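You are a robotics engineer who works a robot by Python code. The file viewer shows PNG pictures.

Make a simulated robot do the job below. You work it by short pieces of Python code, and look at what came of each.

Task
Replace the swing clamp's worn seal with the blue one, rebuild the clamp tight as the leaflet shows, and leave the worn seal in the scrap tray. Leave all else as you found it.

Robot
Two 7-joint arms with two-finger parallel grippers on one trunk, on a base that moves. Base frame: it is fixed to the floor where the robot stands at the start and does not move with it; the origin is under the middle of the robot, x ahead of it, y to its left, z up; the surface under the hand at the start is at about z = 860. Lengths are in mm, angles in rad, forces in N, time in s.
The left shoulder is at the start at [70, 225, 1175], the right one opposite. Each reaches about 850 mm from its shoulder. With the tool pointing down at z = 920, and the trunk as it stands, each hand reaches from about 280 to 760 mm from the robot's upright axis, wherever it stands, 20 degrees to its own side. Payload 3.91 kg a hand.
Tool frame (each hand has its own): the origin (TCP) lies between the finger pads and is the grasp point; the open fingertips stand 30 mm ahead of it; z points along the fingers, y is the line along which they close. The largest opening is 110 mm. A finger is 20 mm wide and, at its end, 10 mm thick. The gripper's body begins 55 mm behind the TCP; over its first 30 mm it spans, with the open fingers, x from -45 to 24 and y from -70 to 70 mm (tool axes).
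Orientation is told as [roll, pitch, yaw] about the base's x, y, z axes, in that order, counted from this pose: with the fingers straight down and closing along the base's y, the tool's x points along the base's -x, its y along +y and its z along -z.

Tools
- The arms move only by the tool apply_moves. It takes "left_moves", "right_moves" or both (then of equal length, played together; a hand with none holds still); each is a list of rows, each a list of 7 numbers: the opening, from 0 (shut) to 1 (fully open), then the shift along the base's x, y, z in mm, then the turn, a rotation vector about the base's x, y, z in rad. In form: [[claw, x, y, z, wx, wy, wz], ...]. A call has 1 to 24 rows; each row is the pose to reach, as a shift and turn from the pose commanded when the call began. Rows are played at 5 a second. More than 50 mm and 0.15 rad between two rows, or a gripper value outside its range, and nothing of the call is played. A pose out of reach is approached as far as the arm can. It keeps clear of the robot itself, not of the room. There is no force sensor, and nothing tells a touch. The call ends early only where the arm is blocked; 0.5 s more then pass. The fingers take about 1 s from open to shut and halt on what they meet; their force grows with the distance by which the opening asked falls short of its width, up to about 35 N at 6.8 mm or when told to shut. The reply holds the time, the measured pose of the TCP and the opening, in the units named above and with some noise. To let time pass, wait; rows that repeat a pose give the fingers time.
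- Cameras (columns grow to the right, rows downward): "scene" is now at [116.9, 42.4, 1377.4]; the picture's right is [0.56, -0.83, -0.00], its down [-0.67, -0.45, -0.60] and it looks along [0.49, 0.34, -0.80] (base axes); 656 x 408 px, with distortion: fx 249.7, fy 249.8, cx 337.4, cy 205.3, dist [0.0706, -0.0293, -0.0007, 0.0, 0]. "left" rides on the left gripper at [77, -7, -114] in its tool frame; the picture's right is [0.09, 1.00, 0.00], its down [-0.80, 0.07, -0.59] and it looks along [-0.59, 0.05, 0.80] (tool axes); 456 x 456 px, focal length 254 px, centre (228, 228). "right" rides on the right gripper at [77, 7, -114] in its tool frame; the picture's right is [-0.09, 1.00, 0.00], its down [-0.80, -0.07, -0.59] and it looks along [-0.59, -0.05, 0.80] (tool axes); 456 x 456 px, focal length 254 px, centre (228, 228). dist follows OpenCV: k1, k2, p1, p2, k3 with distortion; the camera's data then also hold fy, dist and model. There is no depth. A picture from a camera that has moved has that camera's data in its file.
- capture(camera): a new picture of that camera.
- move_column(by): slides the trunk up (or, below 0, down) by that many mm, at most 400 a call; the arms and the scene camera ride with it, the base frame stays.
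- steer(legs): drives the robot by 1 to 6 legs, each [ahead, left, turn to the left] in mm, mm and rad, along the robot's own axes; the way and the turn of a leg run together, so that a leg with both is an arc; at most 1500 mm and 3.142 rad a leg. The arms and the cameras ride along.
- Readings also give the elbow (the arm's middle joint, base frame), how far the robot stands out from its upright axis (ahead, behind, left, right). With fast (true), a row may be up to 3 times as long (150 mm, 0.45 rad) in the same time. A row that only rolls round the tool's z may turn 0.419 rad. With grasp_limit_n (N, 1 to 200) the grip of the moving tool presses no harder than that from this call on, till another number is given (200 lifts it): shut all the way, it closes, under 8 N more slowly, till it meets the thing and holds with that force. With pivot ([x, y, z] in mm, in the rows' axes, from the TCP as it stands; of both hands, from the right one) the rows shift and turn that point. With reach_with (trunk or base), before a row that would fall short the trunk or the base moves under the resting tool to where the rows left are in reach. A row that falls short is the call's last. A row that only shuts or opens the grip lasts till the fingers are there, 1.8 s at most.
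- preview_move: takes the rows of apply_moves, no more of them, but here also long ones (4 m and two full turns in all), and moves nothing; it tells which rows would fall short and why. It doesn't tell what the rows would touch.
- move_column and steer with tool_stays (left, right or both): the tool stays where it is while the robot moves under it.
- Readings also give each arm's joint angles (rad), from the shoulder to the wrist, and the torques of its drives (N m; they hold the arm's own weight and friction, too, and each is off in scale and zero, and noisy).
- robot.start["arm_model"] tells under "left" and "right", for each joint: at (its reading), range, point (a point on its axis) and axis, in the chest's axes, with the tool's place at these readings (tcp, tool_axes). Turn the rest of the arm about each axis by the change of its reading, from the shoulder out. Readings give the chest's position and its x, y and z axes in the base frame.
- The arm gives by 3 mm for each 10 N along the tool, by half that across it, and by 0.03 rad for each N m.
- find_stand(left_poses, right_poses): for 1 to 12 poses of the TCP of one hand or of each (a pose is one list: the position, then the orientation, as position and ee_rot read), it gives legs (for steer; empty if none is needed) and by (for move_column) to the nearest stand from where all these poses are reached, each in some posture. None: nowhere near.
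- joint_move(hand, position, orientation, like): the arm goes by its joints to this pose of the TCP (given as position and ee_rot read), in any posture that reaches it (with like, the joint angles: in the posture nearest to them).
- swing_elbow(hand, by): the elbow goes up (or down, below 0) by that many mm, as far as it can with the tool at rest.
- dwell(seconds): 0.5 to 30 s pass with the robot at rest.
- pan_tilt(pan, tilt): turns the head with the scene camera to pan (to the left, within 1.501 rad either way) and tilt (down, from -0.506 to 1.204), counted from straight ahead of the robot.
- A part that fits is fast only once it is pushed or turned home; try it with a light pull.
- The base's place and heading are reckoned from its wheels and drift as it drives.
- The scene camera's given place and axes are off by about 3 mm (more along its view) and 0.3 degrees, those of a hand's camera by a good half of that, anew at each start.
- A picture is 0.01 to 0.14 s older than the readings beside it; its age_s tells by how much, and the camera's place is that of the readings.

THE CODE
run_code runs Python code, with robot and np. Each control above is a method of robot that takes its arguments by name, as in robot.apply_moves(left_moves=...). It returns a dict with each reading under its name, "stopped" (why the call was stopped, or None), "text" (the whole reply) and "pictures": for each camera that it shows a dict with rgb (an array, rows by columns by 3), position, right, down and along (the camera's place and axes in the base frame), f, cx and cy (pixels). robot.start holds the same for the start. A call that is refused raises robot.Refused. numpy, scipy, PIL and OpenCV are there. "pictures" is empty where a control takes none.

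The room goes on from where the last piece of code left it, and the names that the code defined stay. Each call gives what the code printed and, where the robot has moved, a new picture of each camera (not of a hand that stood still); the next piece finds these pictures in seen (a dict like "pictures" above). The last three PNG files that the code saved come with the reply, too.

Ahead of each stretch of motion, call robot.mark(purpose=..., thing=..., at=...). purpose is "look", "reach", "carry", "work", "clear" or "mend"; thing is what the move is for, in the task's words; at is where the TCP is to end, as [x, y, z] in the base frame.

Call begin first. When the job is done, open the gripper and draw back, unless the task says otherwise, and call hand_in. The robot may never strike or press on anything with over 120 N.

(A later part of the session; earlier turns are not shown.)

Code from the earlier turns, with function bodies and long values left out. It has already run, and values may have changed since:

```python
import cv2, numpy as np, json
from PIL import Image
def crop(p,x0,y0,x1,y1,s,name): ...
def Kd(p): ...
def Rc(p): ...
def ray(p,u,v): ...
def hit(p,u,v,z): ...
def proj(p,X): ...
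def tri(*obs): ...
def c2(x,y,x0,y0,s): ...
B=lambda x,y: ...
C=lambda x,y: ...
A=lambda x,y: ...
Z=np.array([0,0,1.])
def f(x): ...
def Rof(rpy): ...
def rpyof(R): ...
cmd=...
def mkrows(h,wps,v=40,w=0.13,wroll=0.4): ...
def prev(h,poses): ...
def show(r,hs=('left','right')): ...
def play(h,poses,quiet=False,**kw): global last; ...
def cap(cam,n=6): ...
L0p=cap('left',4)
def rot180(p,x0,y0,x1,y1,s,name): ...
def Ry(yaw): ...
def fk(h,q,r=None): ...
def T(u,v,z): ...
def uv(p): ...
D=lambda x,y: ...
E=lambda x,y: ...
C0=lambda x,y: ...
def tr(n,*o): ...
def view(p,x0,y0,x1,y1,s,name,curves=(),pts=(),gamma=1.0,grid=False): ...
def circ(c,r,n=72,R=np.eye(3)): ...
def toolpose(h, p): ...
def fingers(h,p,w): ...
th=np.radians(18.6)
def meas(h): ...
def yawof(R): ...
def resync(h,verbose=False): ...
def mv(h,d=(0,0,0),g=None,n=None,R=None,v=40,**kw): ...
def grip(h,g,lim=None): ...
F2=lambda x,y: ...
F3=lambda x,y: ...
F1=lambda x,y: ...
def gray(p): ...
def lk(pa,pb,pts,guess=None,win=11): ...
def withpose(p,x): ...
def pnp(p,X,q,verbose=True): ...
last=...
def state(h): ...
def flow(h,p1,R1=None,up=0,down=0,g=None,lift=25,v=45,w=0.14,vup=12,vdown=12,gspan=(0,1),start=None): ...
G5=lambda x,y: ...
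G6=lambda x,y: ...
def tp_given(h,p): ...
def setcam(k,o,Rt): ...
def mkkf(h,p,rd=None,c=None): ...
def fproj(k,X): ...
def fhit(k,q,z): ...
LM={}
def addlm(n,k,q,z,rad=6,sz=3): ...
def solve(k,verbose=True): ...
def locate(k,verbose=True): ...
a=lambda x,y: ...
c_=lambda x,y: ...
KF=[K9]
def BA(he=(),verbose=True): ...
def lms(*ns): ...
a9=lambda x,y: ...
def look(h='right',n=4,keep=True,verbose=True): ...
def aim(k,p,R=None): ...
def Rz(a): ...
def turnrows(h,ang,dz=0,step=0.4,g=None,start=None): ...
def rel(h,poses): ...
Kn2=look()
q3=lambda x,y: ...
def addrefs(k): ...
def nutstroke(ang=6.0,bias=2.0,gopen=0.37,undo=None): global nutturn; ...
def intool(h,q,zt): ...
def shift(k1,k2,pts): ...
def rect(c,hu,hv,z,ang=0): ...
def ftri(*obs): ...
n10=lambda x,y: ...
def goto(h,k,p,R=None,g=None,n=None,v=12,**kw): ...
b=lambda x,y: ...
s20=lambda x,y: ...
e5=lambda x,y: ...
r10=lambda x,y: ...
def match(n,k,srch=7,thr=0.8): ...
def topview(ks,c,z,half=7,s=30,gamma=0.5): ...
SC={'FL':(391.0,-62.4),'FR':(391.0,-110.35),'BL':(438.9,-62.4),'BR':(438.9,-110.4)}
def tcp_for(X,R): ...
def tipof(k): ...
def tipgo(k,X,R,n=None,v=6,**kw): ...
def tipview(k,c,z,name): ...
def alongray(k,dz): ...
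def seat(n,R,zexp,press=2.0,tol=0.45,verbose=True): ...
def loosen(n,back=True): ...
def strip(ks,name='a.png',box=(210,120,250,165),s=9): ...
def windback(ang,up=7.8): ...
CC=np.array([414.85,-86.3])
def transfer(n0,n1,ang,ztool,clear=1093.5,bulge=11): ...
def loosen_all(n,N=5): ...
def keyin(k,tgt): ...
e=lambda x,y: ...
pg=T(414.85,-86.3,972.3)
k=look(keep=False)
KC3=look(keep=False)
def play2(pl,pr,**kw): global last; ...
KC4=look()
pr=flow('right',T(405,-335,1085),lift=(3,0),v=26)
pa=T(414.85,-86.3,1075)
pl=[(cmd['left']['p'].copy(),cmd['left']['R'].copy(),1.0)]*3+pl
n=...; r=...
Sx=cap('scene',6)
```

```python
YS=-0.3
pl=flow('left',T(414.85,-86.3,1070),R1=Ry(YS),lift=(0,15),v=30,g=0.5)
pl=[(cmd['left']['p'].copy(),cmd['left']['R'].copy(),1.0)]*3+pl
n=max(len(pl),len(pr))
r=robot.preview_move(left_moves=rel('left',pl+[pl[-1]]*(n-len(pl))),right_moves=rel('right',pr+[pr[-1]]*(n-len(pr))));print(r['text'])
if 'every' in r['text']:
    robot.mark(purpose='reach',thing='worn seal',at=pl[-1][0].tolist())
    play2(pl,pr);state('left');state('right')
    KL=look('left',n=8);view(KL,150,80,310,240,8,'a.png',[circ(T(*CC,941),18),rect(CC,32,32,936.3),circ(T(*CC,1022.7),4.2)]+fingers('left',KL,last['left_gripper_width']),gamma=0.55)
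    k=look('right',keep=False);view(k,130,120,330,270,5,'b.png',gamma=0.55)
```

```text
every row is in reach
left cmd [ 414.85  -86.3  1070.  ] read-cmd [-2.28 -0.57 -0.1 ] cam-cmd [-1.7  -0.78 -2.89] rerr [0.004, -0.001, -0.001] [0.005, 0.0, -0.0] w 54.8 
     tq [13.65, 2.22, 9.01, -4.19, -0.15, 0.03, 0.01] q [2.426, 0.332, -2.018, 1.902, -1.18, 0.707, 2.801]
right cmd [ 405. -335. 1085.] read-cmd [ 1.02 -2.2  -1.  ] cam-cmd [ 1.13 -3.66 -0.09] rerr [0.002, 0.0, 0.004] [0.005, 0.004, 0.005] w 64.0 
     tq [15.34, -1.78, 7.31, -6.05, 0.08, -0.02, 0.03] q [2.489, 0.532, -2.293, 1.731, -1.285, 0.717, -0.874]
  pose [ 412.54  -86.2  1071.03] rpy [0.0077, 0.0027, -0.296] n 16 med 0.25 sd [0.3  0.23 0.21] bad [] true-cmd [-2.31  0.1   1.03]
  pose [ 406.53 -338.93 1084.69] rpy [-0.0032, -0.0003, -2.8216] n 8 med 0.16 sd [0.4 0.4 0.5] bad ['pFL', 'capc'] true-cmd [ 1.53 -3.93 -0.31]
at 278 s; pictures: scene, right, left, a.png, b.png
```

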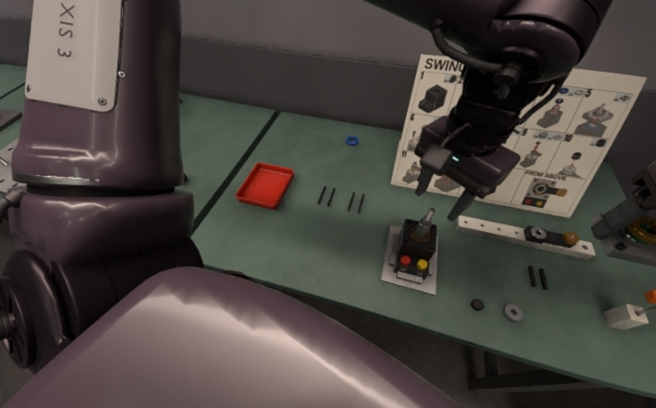

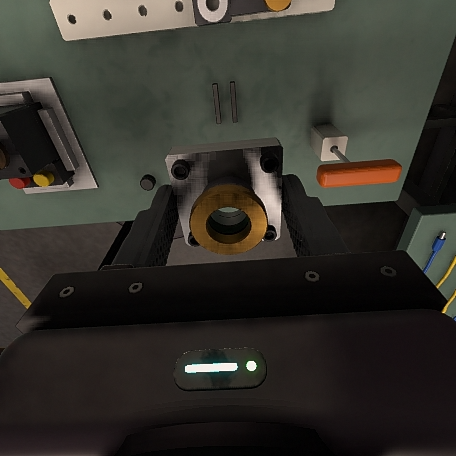

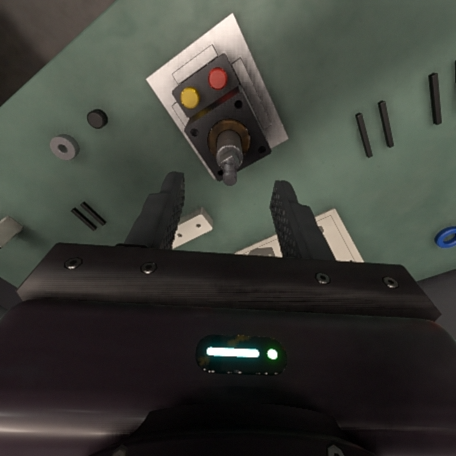

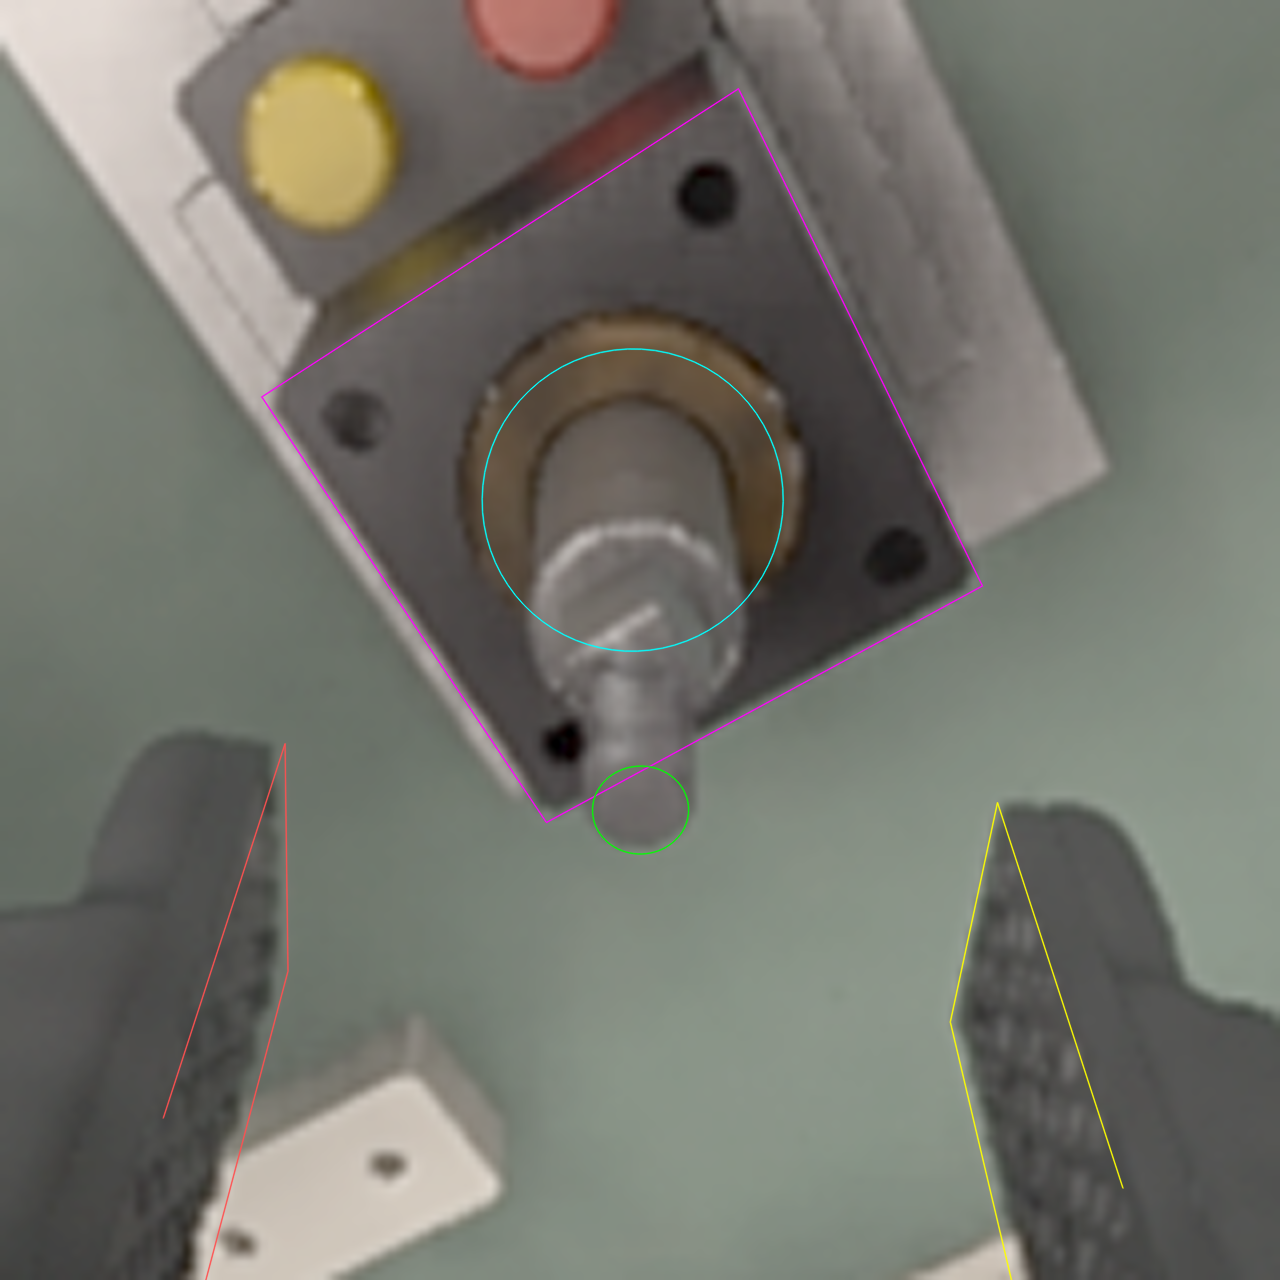

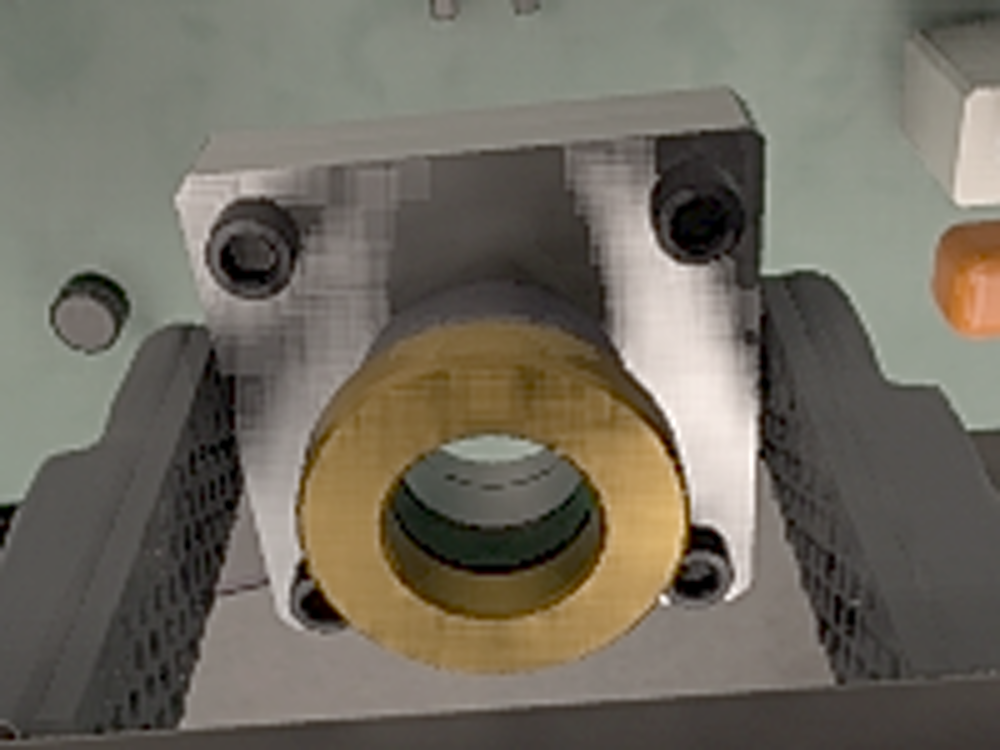

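```python
addrefs(KL)
e=lambda x,y:np.array(c2(x,y,150,80,8));e6=lambda x,y:np.array(c2(x,y,130,70,6))
print('hole BL');ftri((KL,e(897,556)),(KC4,e6(418,279)),(KC3,e6(391,391)))
print('hole BR');ftri((KL,e(565,743)),(KC4,e6(725,249)),(KC3,e6(772,356)))
Sx=cap('scene',12)
hs=[circ(T(*SC[n],936.5),3) for n in SC]
view(Sx,402,214,444,256,26,'a.png',gamma=0.6)
view(Sx,402,214,444,256,26,'b.png',[circ(T(*CC,936.5),20),circ(T(*CC,941),20)]+hs,gamma=0.6)
ims=[]
for kk,q in((KL,(446,237)),(KF[[i for i,a in enumerate(KF) if a is Kn2][0]],(32,282)),(L0p,(246,217)),(Sx,(352,141))):
    ims.append(cv2.resize(cv2.getRectSubPix((255*(kk['rgb']/255.)**0.6).astype(np.uint8),(40,40),q),None,fx=9,fy=9,interpolation=cv2.INTER_CUBIC))
Image.fromarray(np.hstack(ims)).save('c.png')
```

```text
hole BL
[438.52 -61.94 935.14] [-0.05  0.   -0.02 -0.07 -0.03  0.07]
hole BR
[ 438.74 -110.48  935.47] [-0.08  0.02 -0.02 -0.03 -0.08  0.01]
at 278 s; pictures: a.png, b.png, c.png
```

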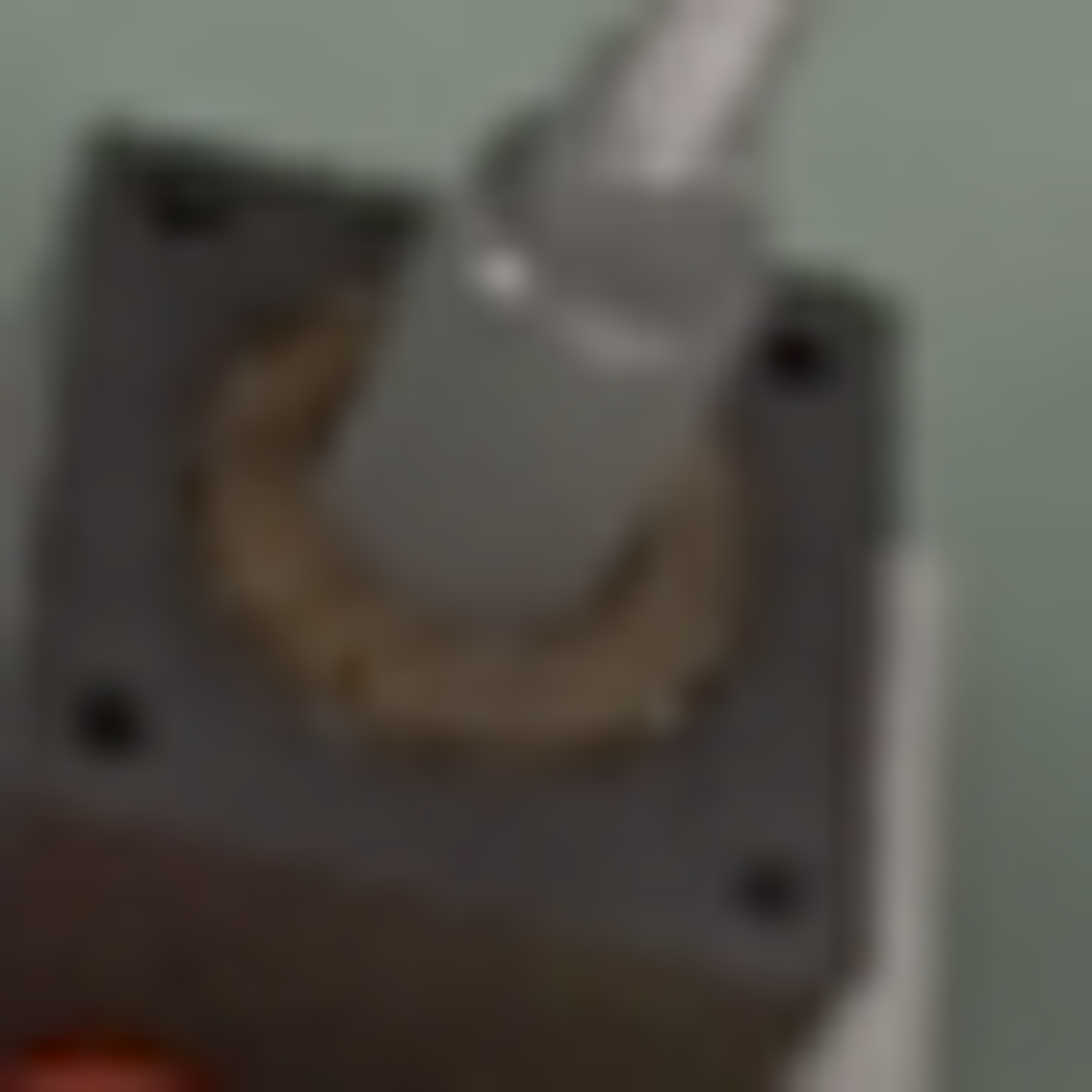

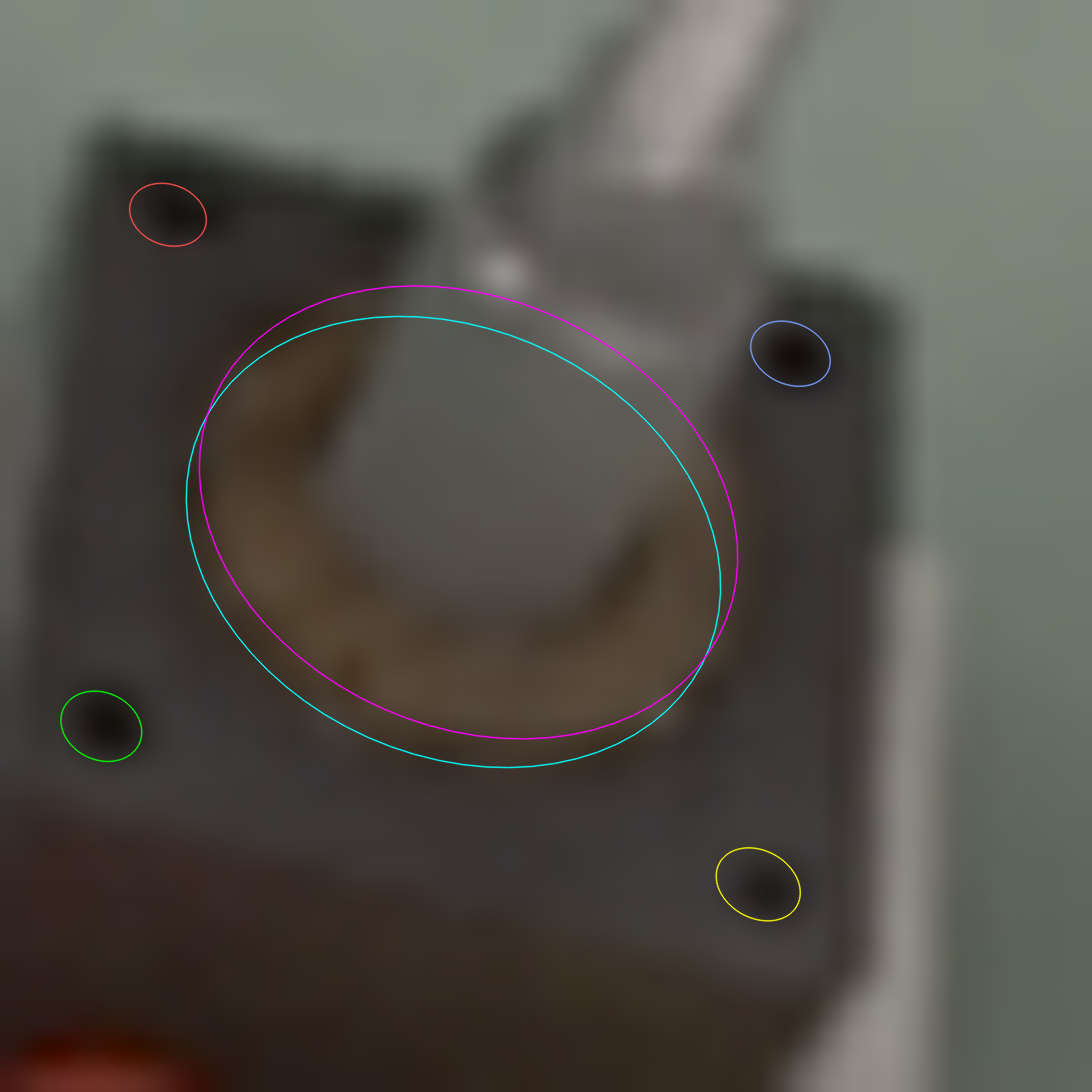

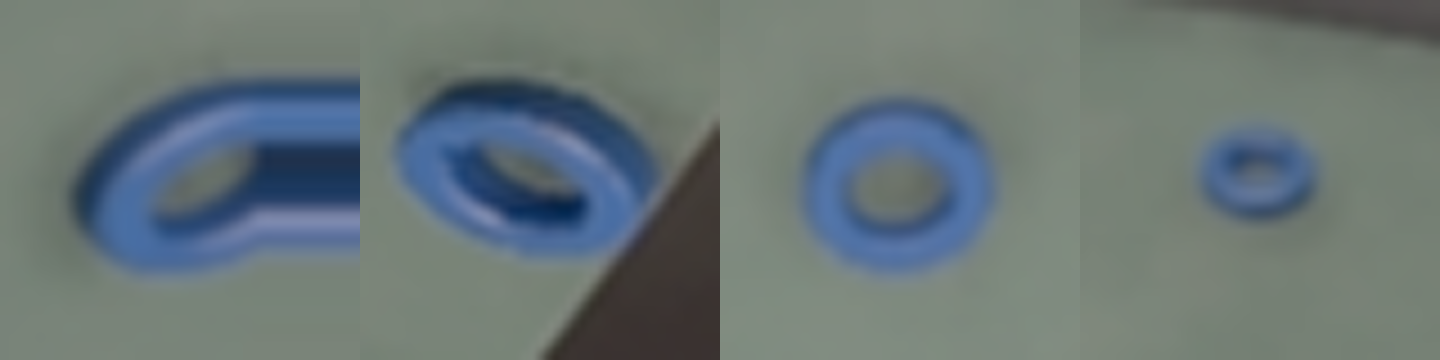

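```python
for n,q in(('oFL',(707,196)),('oFR',(353,421)),('oBL',(897,556)),('oBR',(565,743))):
    addlm(n,KL,e(*q),935.3,5,sz=0.5);print(n,uv(LM[n]['X']))
for kk,a_,b_ in((KC4,(418,279),(725,249)),(KC3,(391,391),(772,356))):
    for n,q in(('oBL',a_),('oBR',b_)): kk['obs'][n]=e6(*q);LM[n]['refs'].append((kk,e6(*q)))
robot.mark(purpose='reach',thing='worn seal',at=T(*CC,968).tolist())
goto('left',KL,T(*CC,1020),Ry(YS),v=18);k=look('left');addrefs(k)
goto('left',k,T(*CC,973),Ry(YS),v=14);state('left');k=look('left',n=6);addrefs(k)
view(k,150,100,310,260,8,'a.png',[circ(T(*CC,939.5),20),rect(CC,32,32,935.7)],gamma=0.5)
Sx=cap('scene',6);view(Sx,385,180,475,290,10,'b.png',gamma=0.6)
```

```text
oFL [390.7  -62.46 935.3 ]
oFR [ 390.83 -110.84  935.3 ]
oBL [438.48 -61.89 935.3 ]
oBR [ 438.82 -110.44  935.3 ]
  pose [ 416.49  -86.35 1021.17] rpy [-0.0037, 0.0037, -0.2956] n 14 med 0.26 sd [0.17 0.14 0.18] bad [] true-cmd [-0.66  0.05  2.2 ]
left cmd [415.51 -86.35 970.8 ] read-cmd [-0.79  0.88  0.9 ] cam-cmd [-0.32 -0.19  2.03] rerr [-0.002, -0.003, 0.001] [-0.0, 0.001, 0.0] w 54.8 
     tq [14.45, 1.76, 9.78, -2.35, 0.05, -0.06, -0.03] q [2.204, 0.337, -2.068, 1.957, -1.093, 0.442, 2.845]
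  pose [416.   -85.71 973.75] rpy [-0.0017, -0.005, -0.3038] n 12 med 0.25 sd [0.12 0.11 0.15] bad [] true-cmd [0.48 0.64 2.96]
at 281 s; pictures: scene, left, a.png, b.png
```

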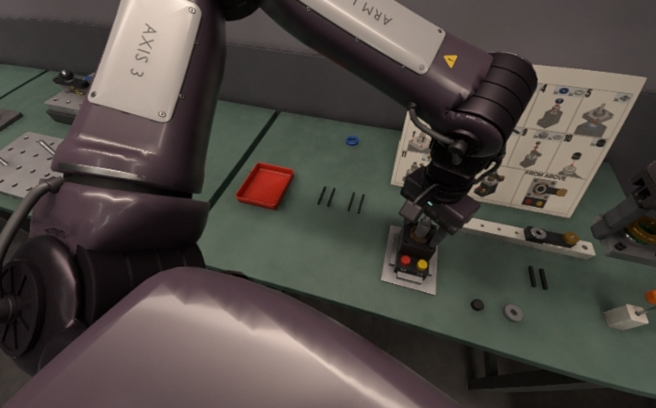

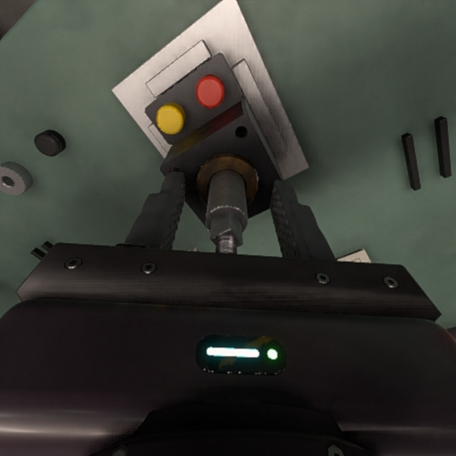

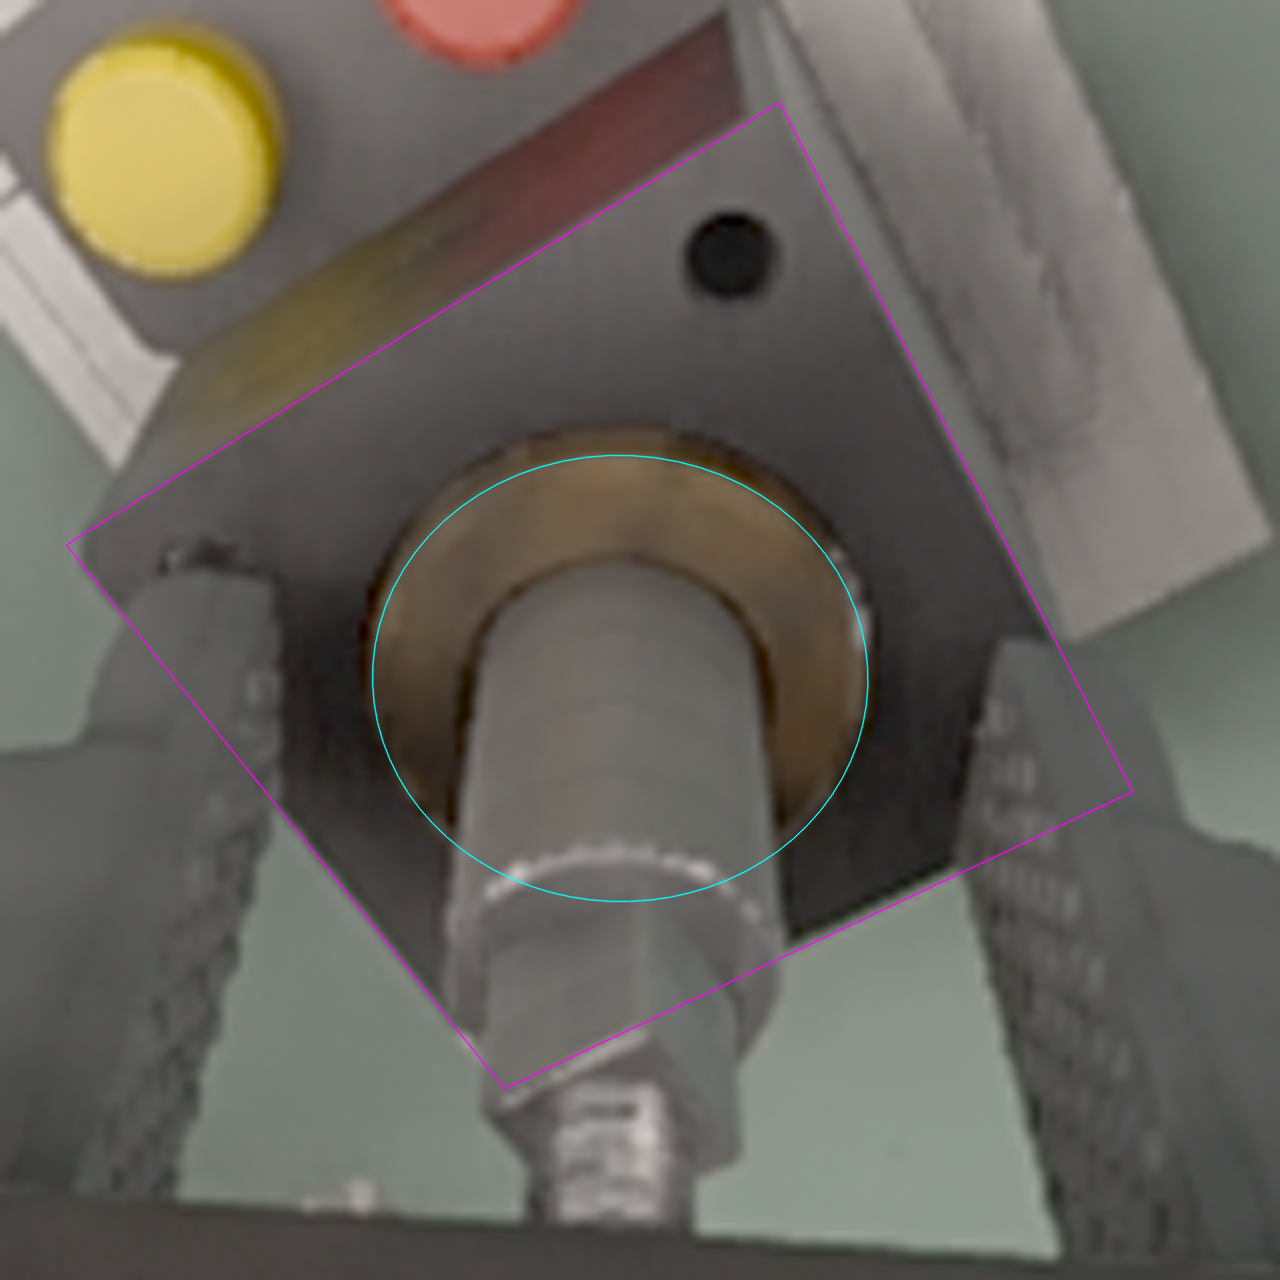

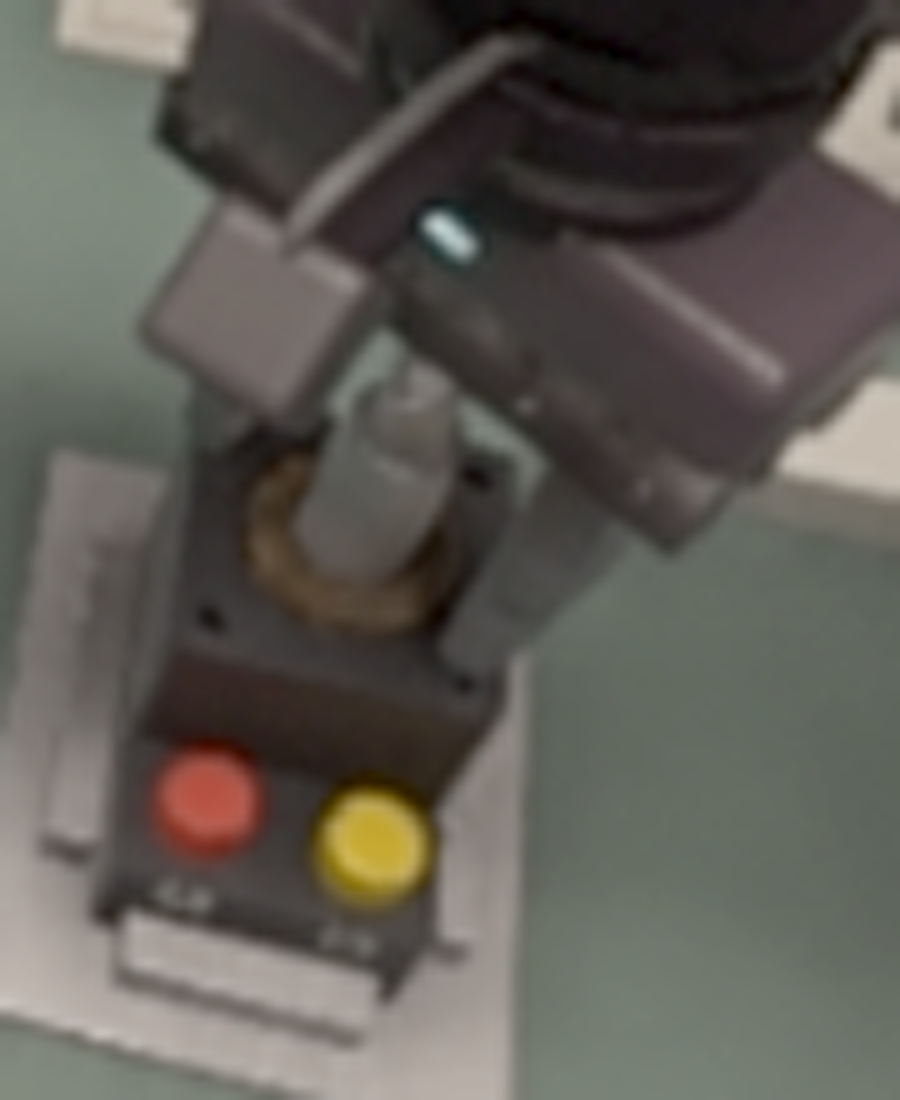

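```python
k0=k
mv('left',(-1.1,-0.6,-3.5),n=1);state('left');k1=look('left',keep=False)
if k0['o'][2]-k1['o'][2]>2.9:
    mv('left',(0,0,-2.0),n=1);state('left');k2=look('left',keep=False)
else: k2=k1
view(k2,150,100,310,260,8,'a.png',[circ(T(*CC,939.5),20),circ(T(*CC,979.3),10.5)],gamma=0.5)
view(k0,150,100,310,260,8,'b.png',[circ(T(*CC,939.5),20),circ(T(*CC,979.3),10.5)],gamma=0.5)
```

```text
left cmd [414.41 -86.95 967.3 ] read-cmd [-0.61 -0.33  1.5 ] cam-cmd [-1.25  0.08 -0.23] rerr [-0.001, -0.001, 0.001] [-0.001, 0.0, 0.002] w 54.8 
     tq [13.77, 0.73, 9.37, -2.55, -0.07, 0.05, -0.03] q [2.194, 0.332, -2.068, 1.958, -1.087, 0.431, 2.852]
  pose [413.73 -86.7  969.49] rpy [-0.0023, -0.0053, -0.3038] n 12 med 0.29 sd [0.12 0.11 0.15] bad [] true-cmd [-0.68  0.25  2.19]
left cmd [414.41 -86.95 965.3 ] read-cmd [-2.    0.24  2.1 ] cam-cmd [-1.55 -0.3   1.78] rerr [-0.002, -0.003, 0.001] [-0.002, -0.001, 0.002] w 54.8 
     tq [12.6, 0.94, 7.39, -1.68, -0.02, -0.03, -0.01] q [2.194, 0.332, -2.066, 1.957, -1.087, 0.429, 2.852]
  pose [413.4  -87.22 969.4 ] rpy [-0.0024, -0.0069, -0.3035] n 12 med 0.32 sd [0.12 0.11 0.15] bad [] true-cmd [-1.01 -0.26  4.11]
at 282 s; pictures: scene, left, a.png, b.png
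```

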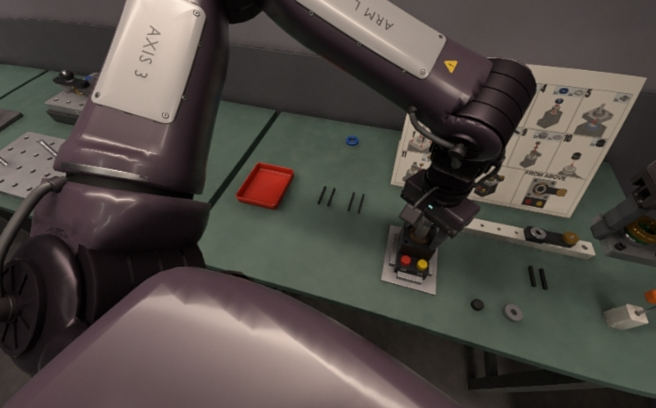

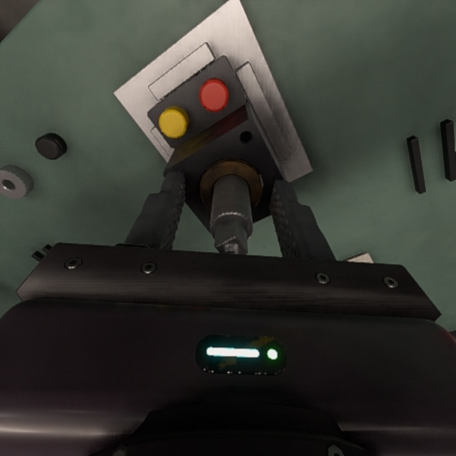

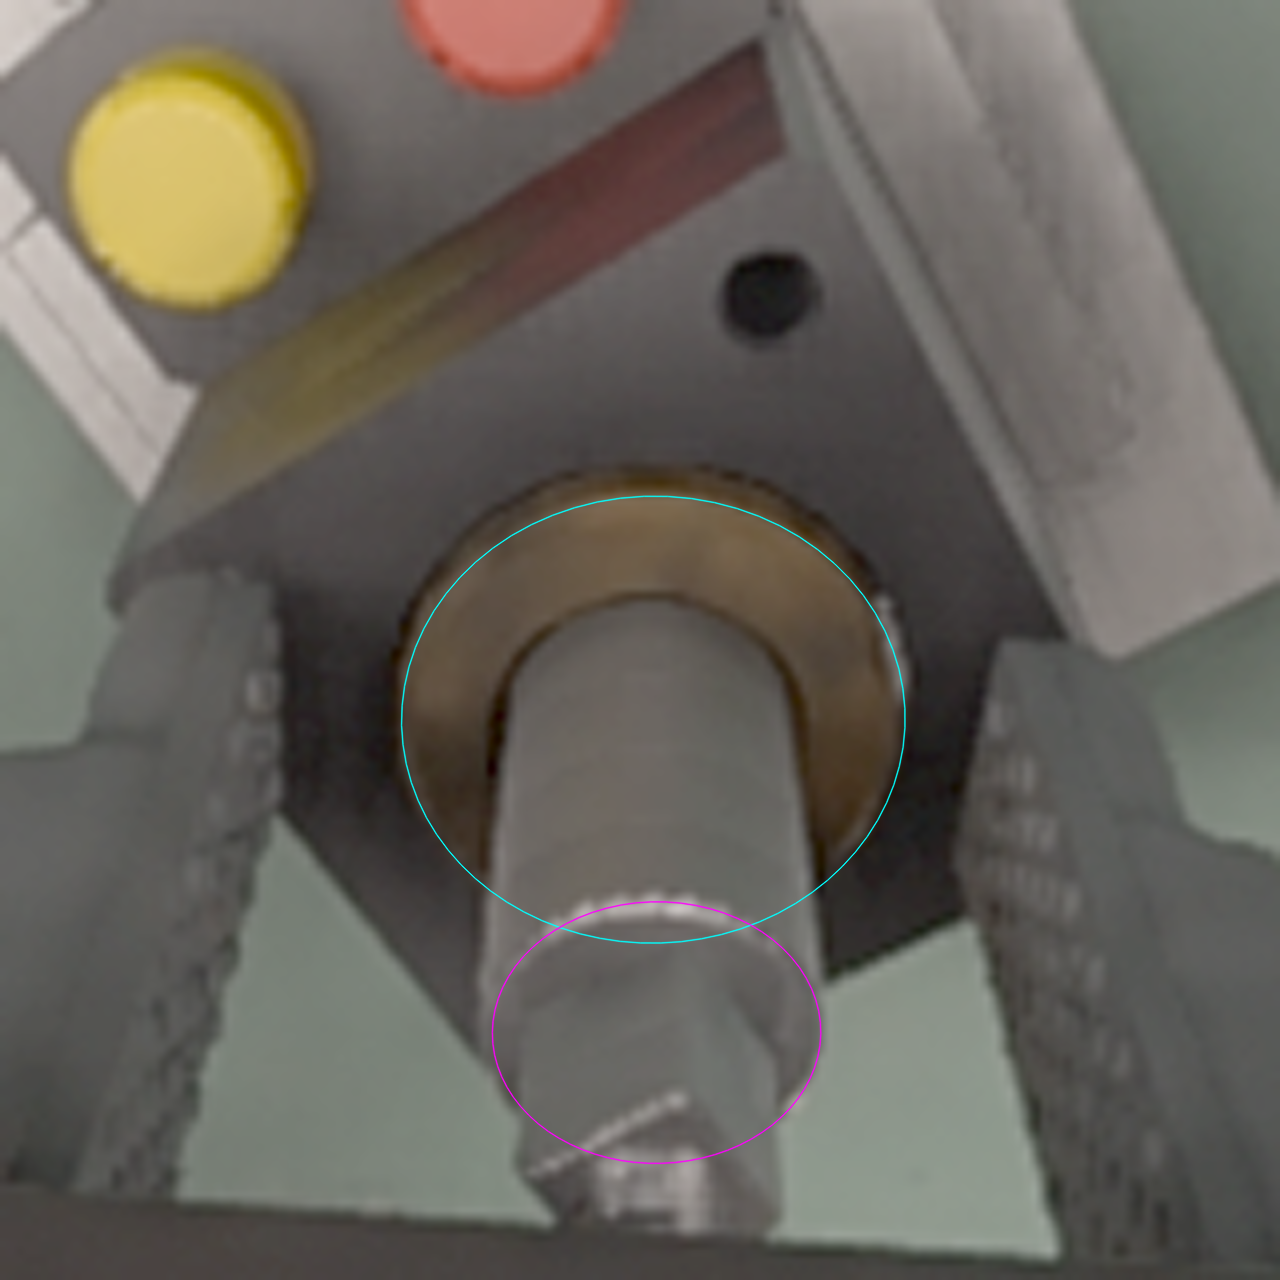

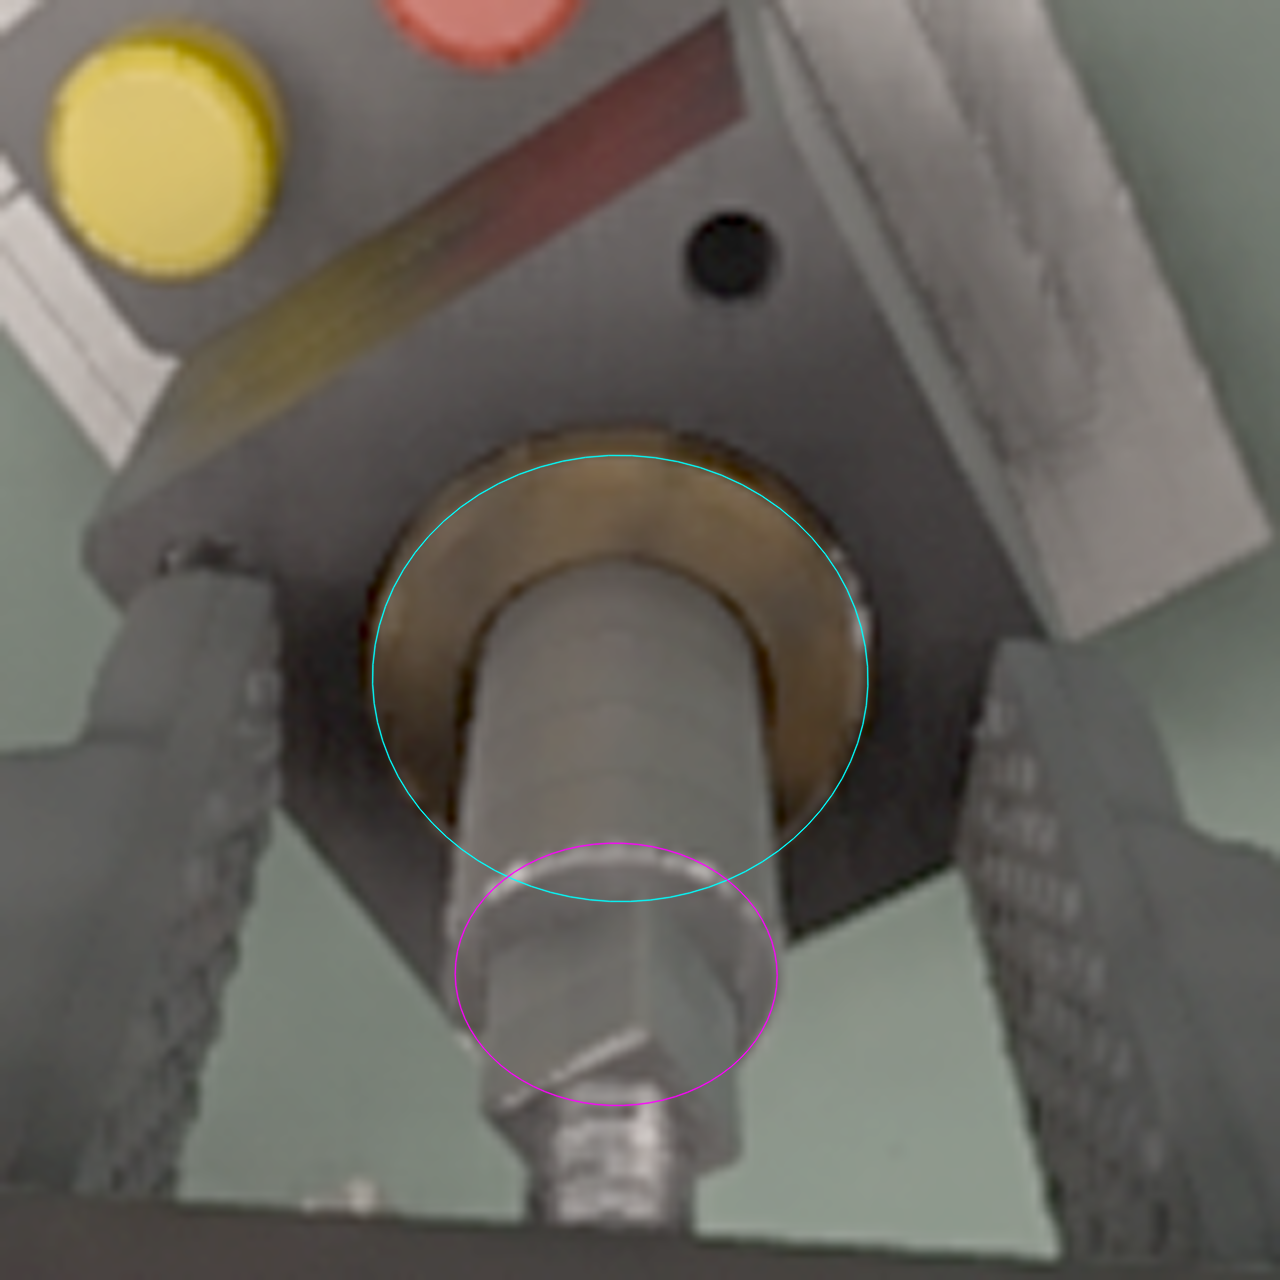

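```python
c=cmd['left'];d=T(415.3,-85.7,0)-k2['o'];d[2]=0
p1=c['p']+d*0.8+Z*2.1
play('left',[(c['p']+Z*2.4,c['R'],c['g']),(p1,c['R'],c['g'])],quiet=True);k=look('left',keep=False)
grip('left',0,15);state('left');KS0=look('left',n=6)
view(KS0,150,100,310,260,8,'a.png',[circ(T(*CC,939.5),20)],gamma=0.5)
robot.mark(purpose='work',thing='worn seal',at=(KS0['o']+Z*8).tolist())
mv('left',(0,0,8),n=3);state('left');KS1=look('left',keep=False)
view(KS1,150,100,310,260,8,'b.png',[circ(T(*CC,939.5),20),circ(T(*CC,979.3),10.5)],gamma=0.5)
```

```text
pose [414.69 -86.13 969.8 ] rpy [-0.0018, -0.0053, -0.3038] n 12 med 0.28 sd [0.12 0.11 0.15] bad [] true-cmd [-1.25 -0.39  2.4 ]
left cmd [415.93 -85.74 967.4 ] read-cmd [-2.41 -0.81  0.4 ] cam-cmd [-2.78 -1.67  0.67] rerr [-0.0, 0.002, 0.001] [0.003, 0.003, 0.002] w 38.7 
     tq [13.64, 0.89, 9.0, -2.83, -0.05, -0.07, -0.11] q [2.192, 0.332, -2.068, 1.951, -1.094, 0.435, 2.845]
  pose [414.59 -86.09 969.48] rpy [0.0006, -0.0002, -0.3035] n 12 med 0.28 sd [0.12 0.11 0.15] bad [] true-cmd [-1.34 -0.35  2.09]
left cmd [415.93 -85.74 975.4 ] read-cmd [-1.4  -0.62  0.6 ] cam-cmd [-1.48 -1.41 -0.02] rerr [-0.0, 0.002, 0.001] [0.003, 0.004, 0.002] w 38.6 
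     tq [14.79, 0.52, 9.74, -3.02, -0.12, 0.03, -0.04] q [2.204, 0.335, -2.058, 1.951, -1.105, 0.452, 2.841]
  pose [414.62 -85.93 976.76] rpy [-0.0001, -0.0002, -0.3038] n 12 med 0.27 sd [0.13 0.12 0.16] bad [] true-cmd [-1.31 -0.19  1.37]
at 285 s; pictures: scene, left, a.png, b.png
```

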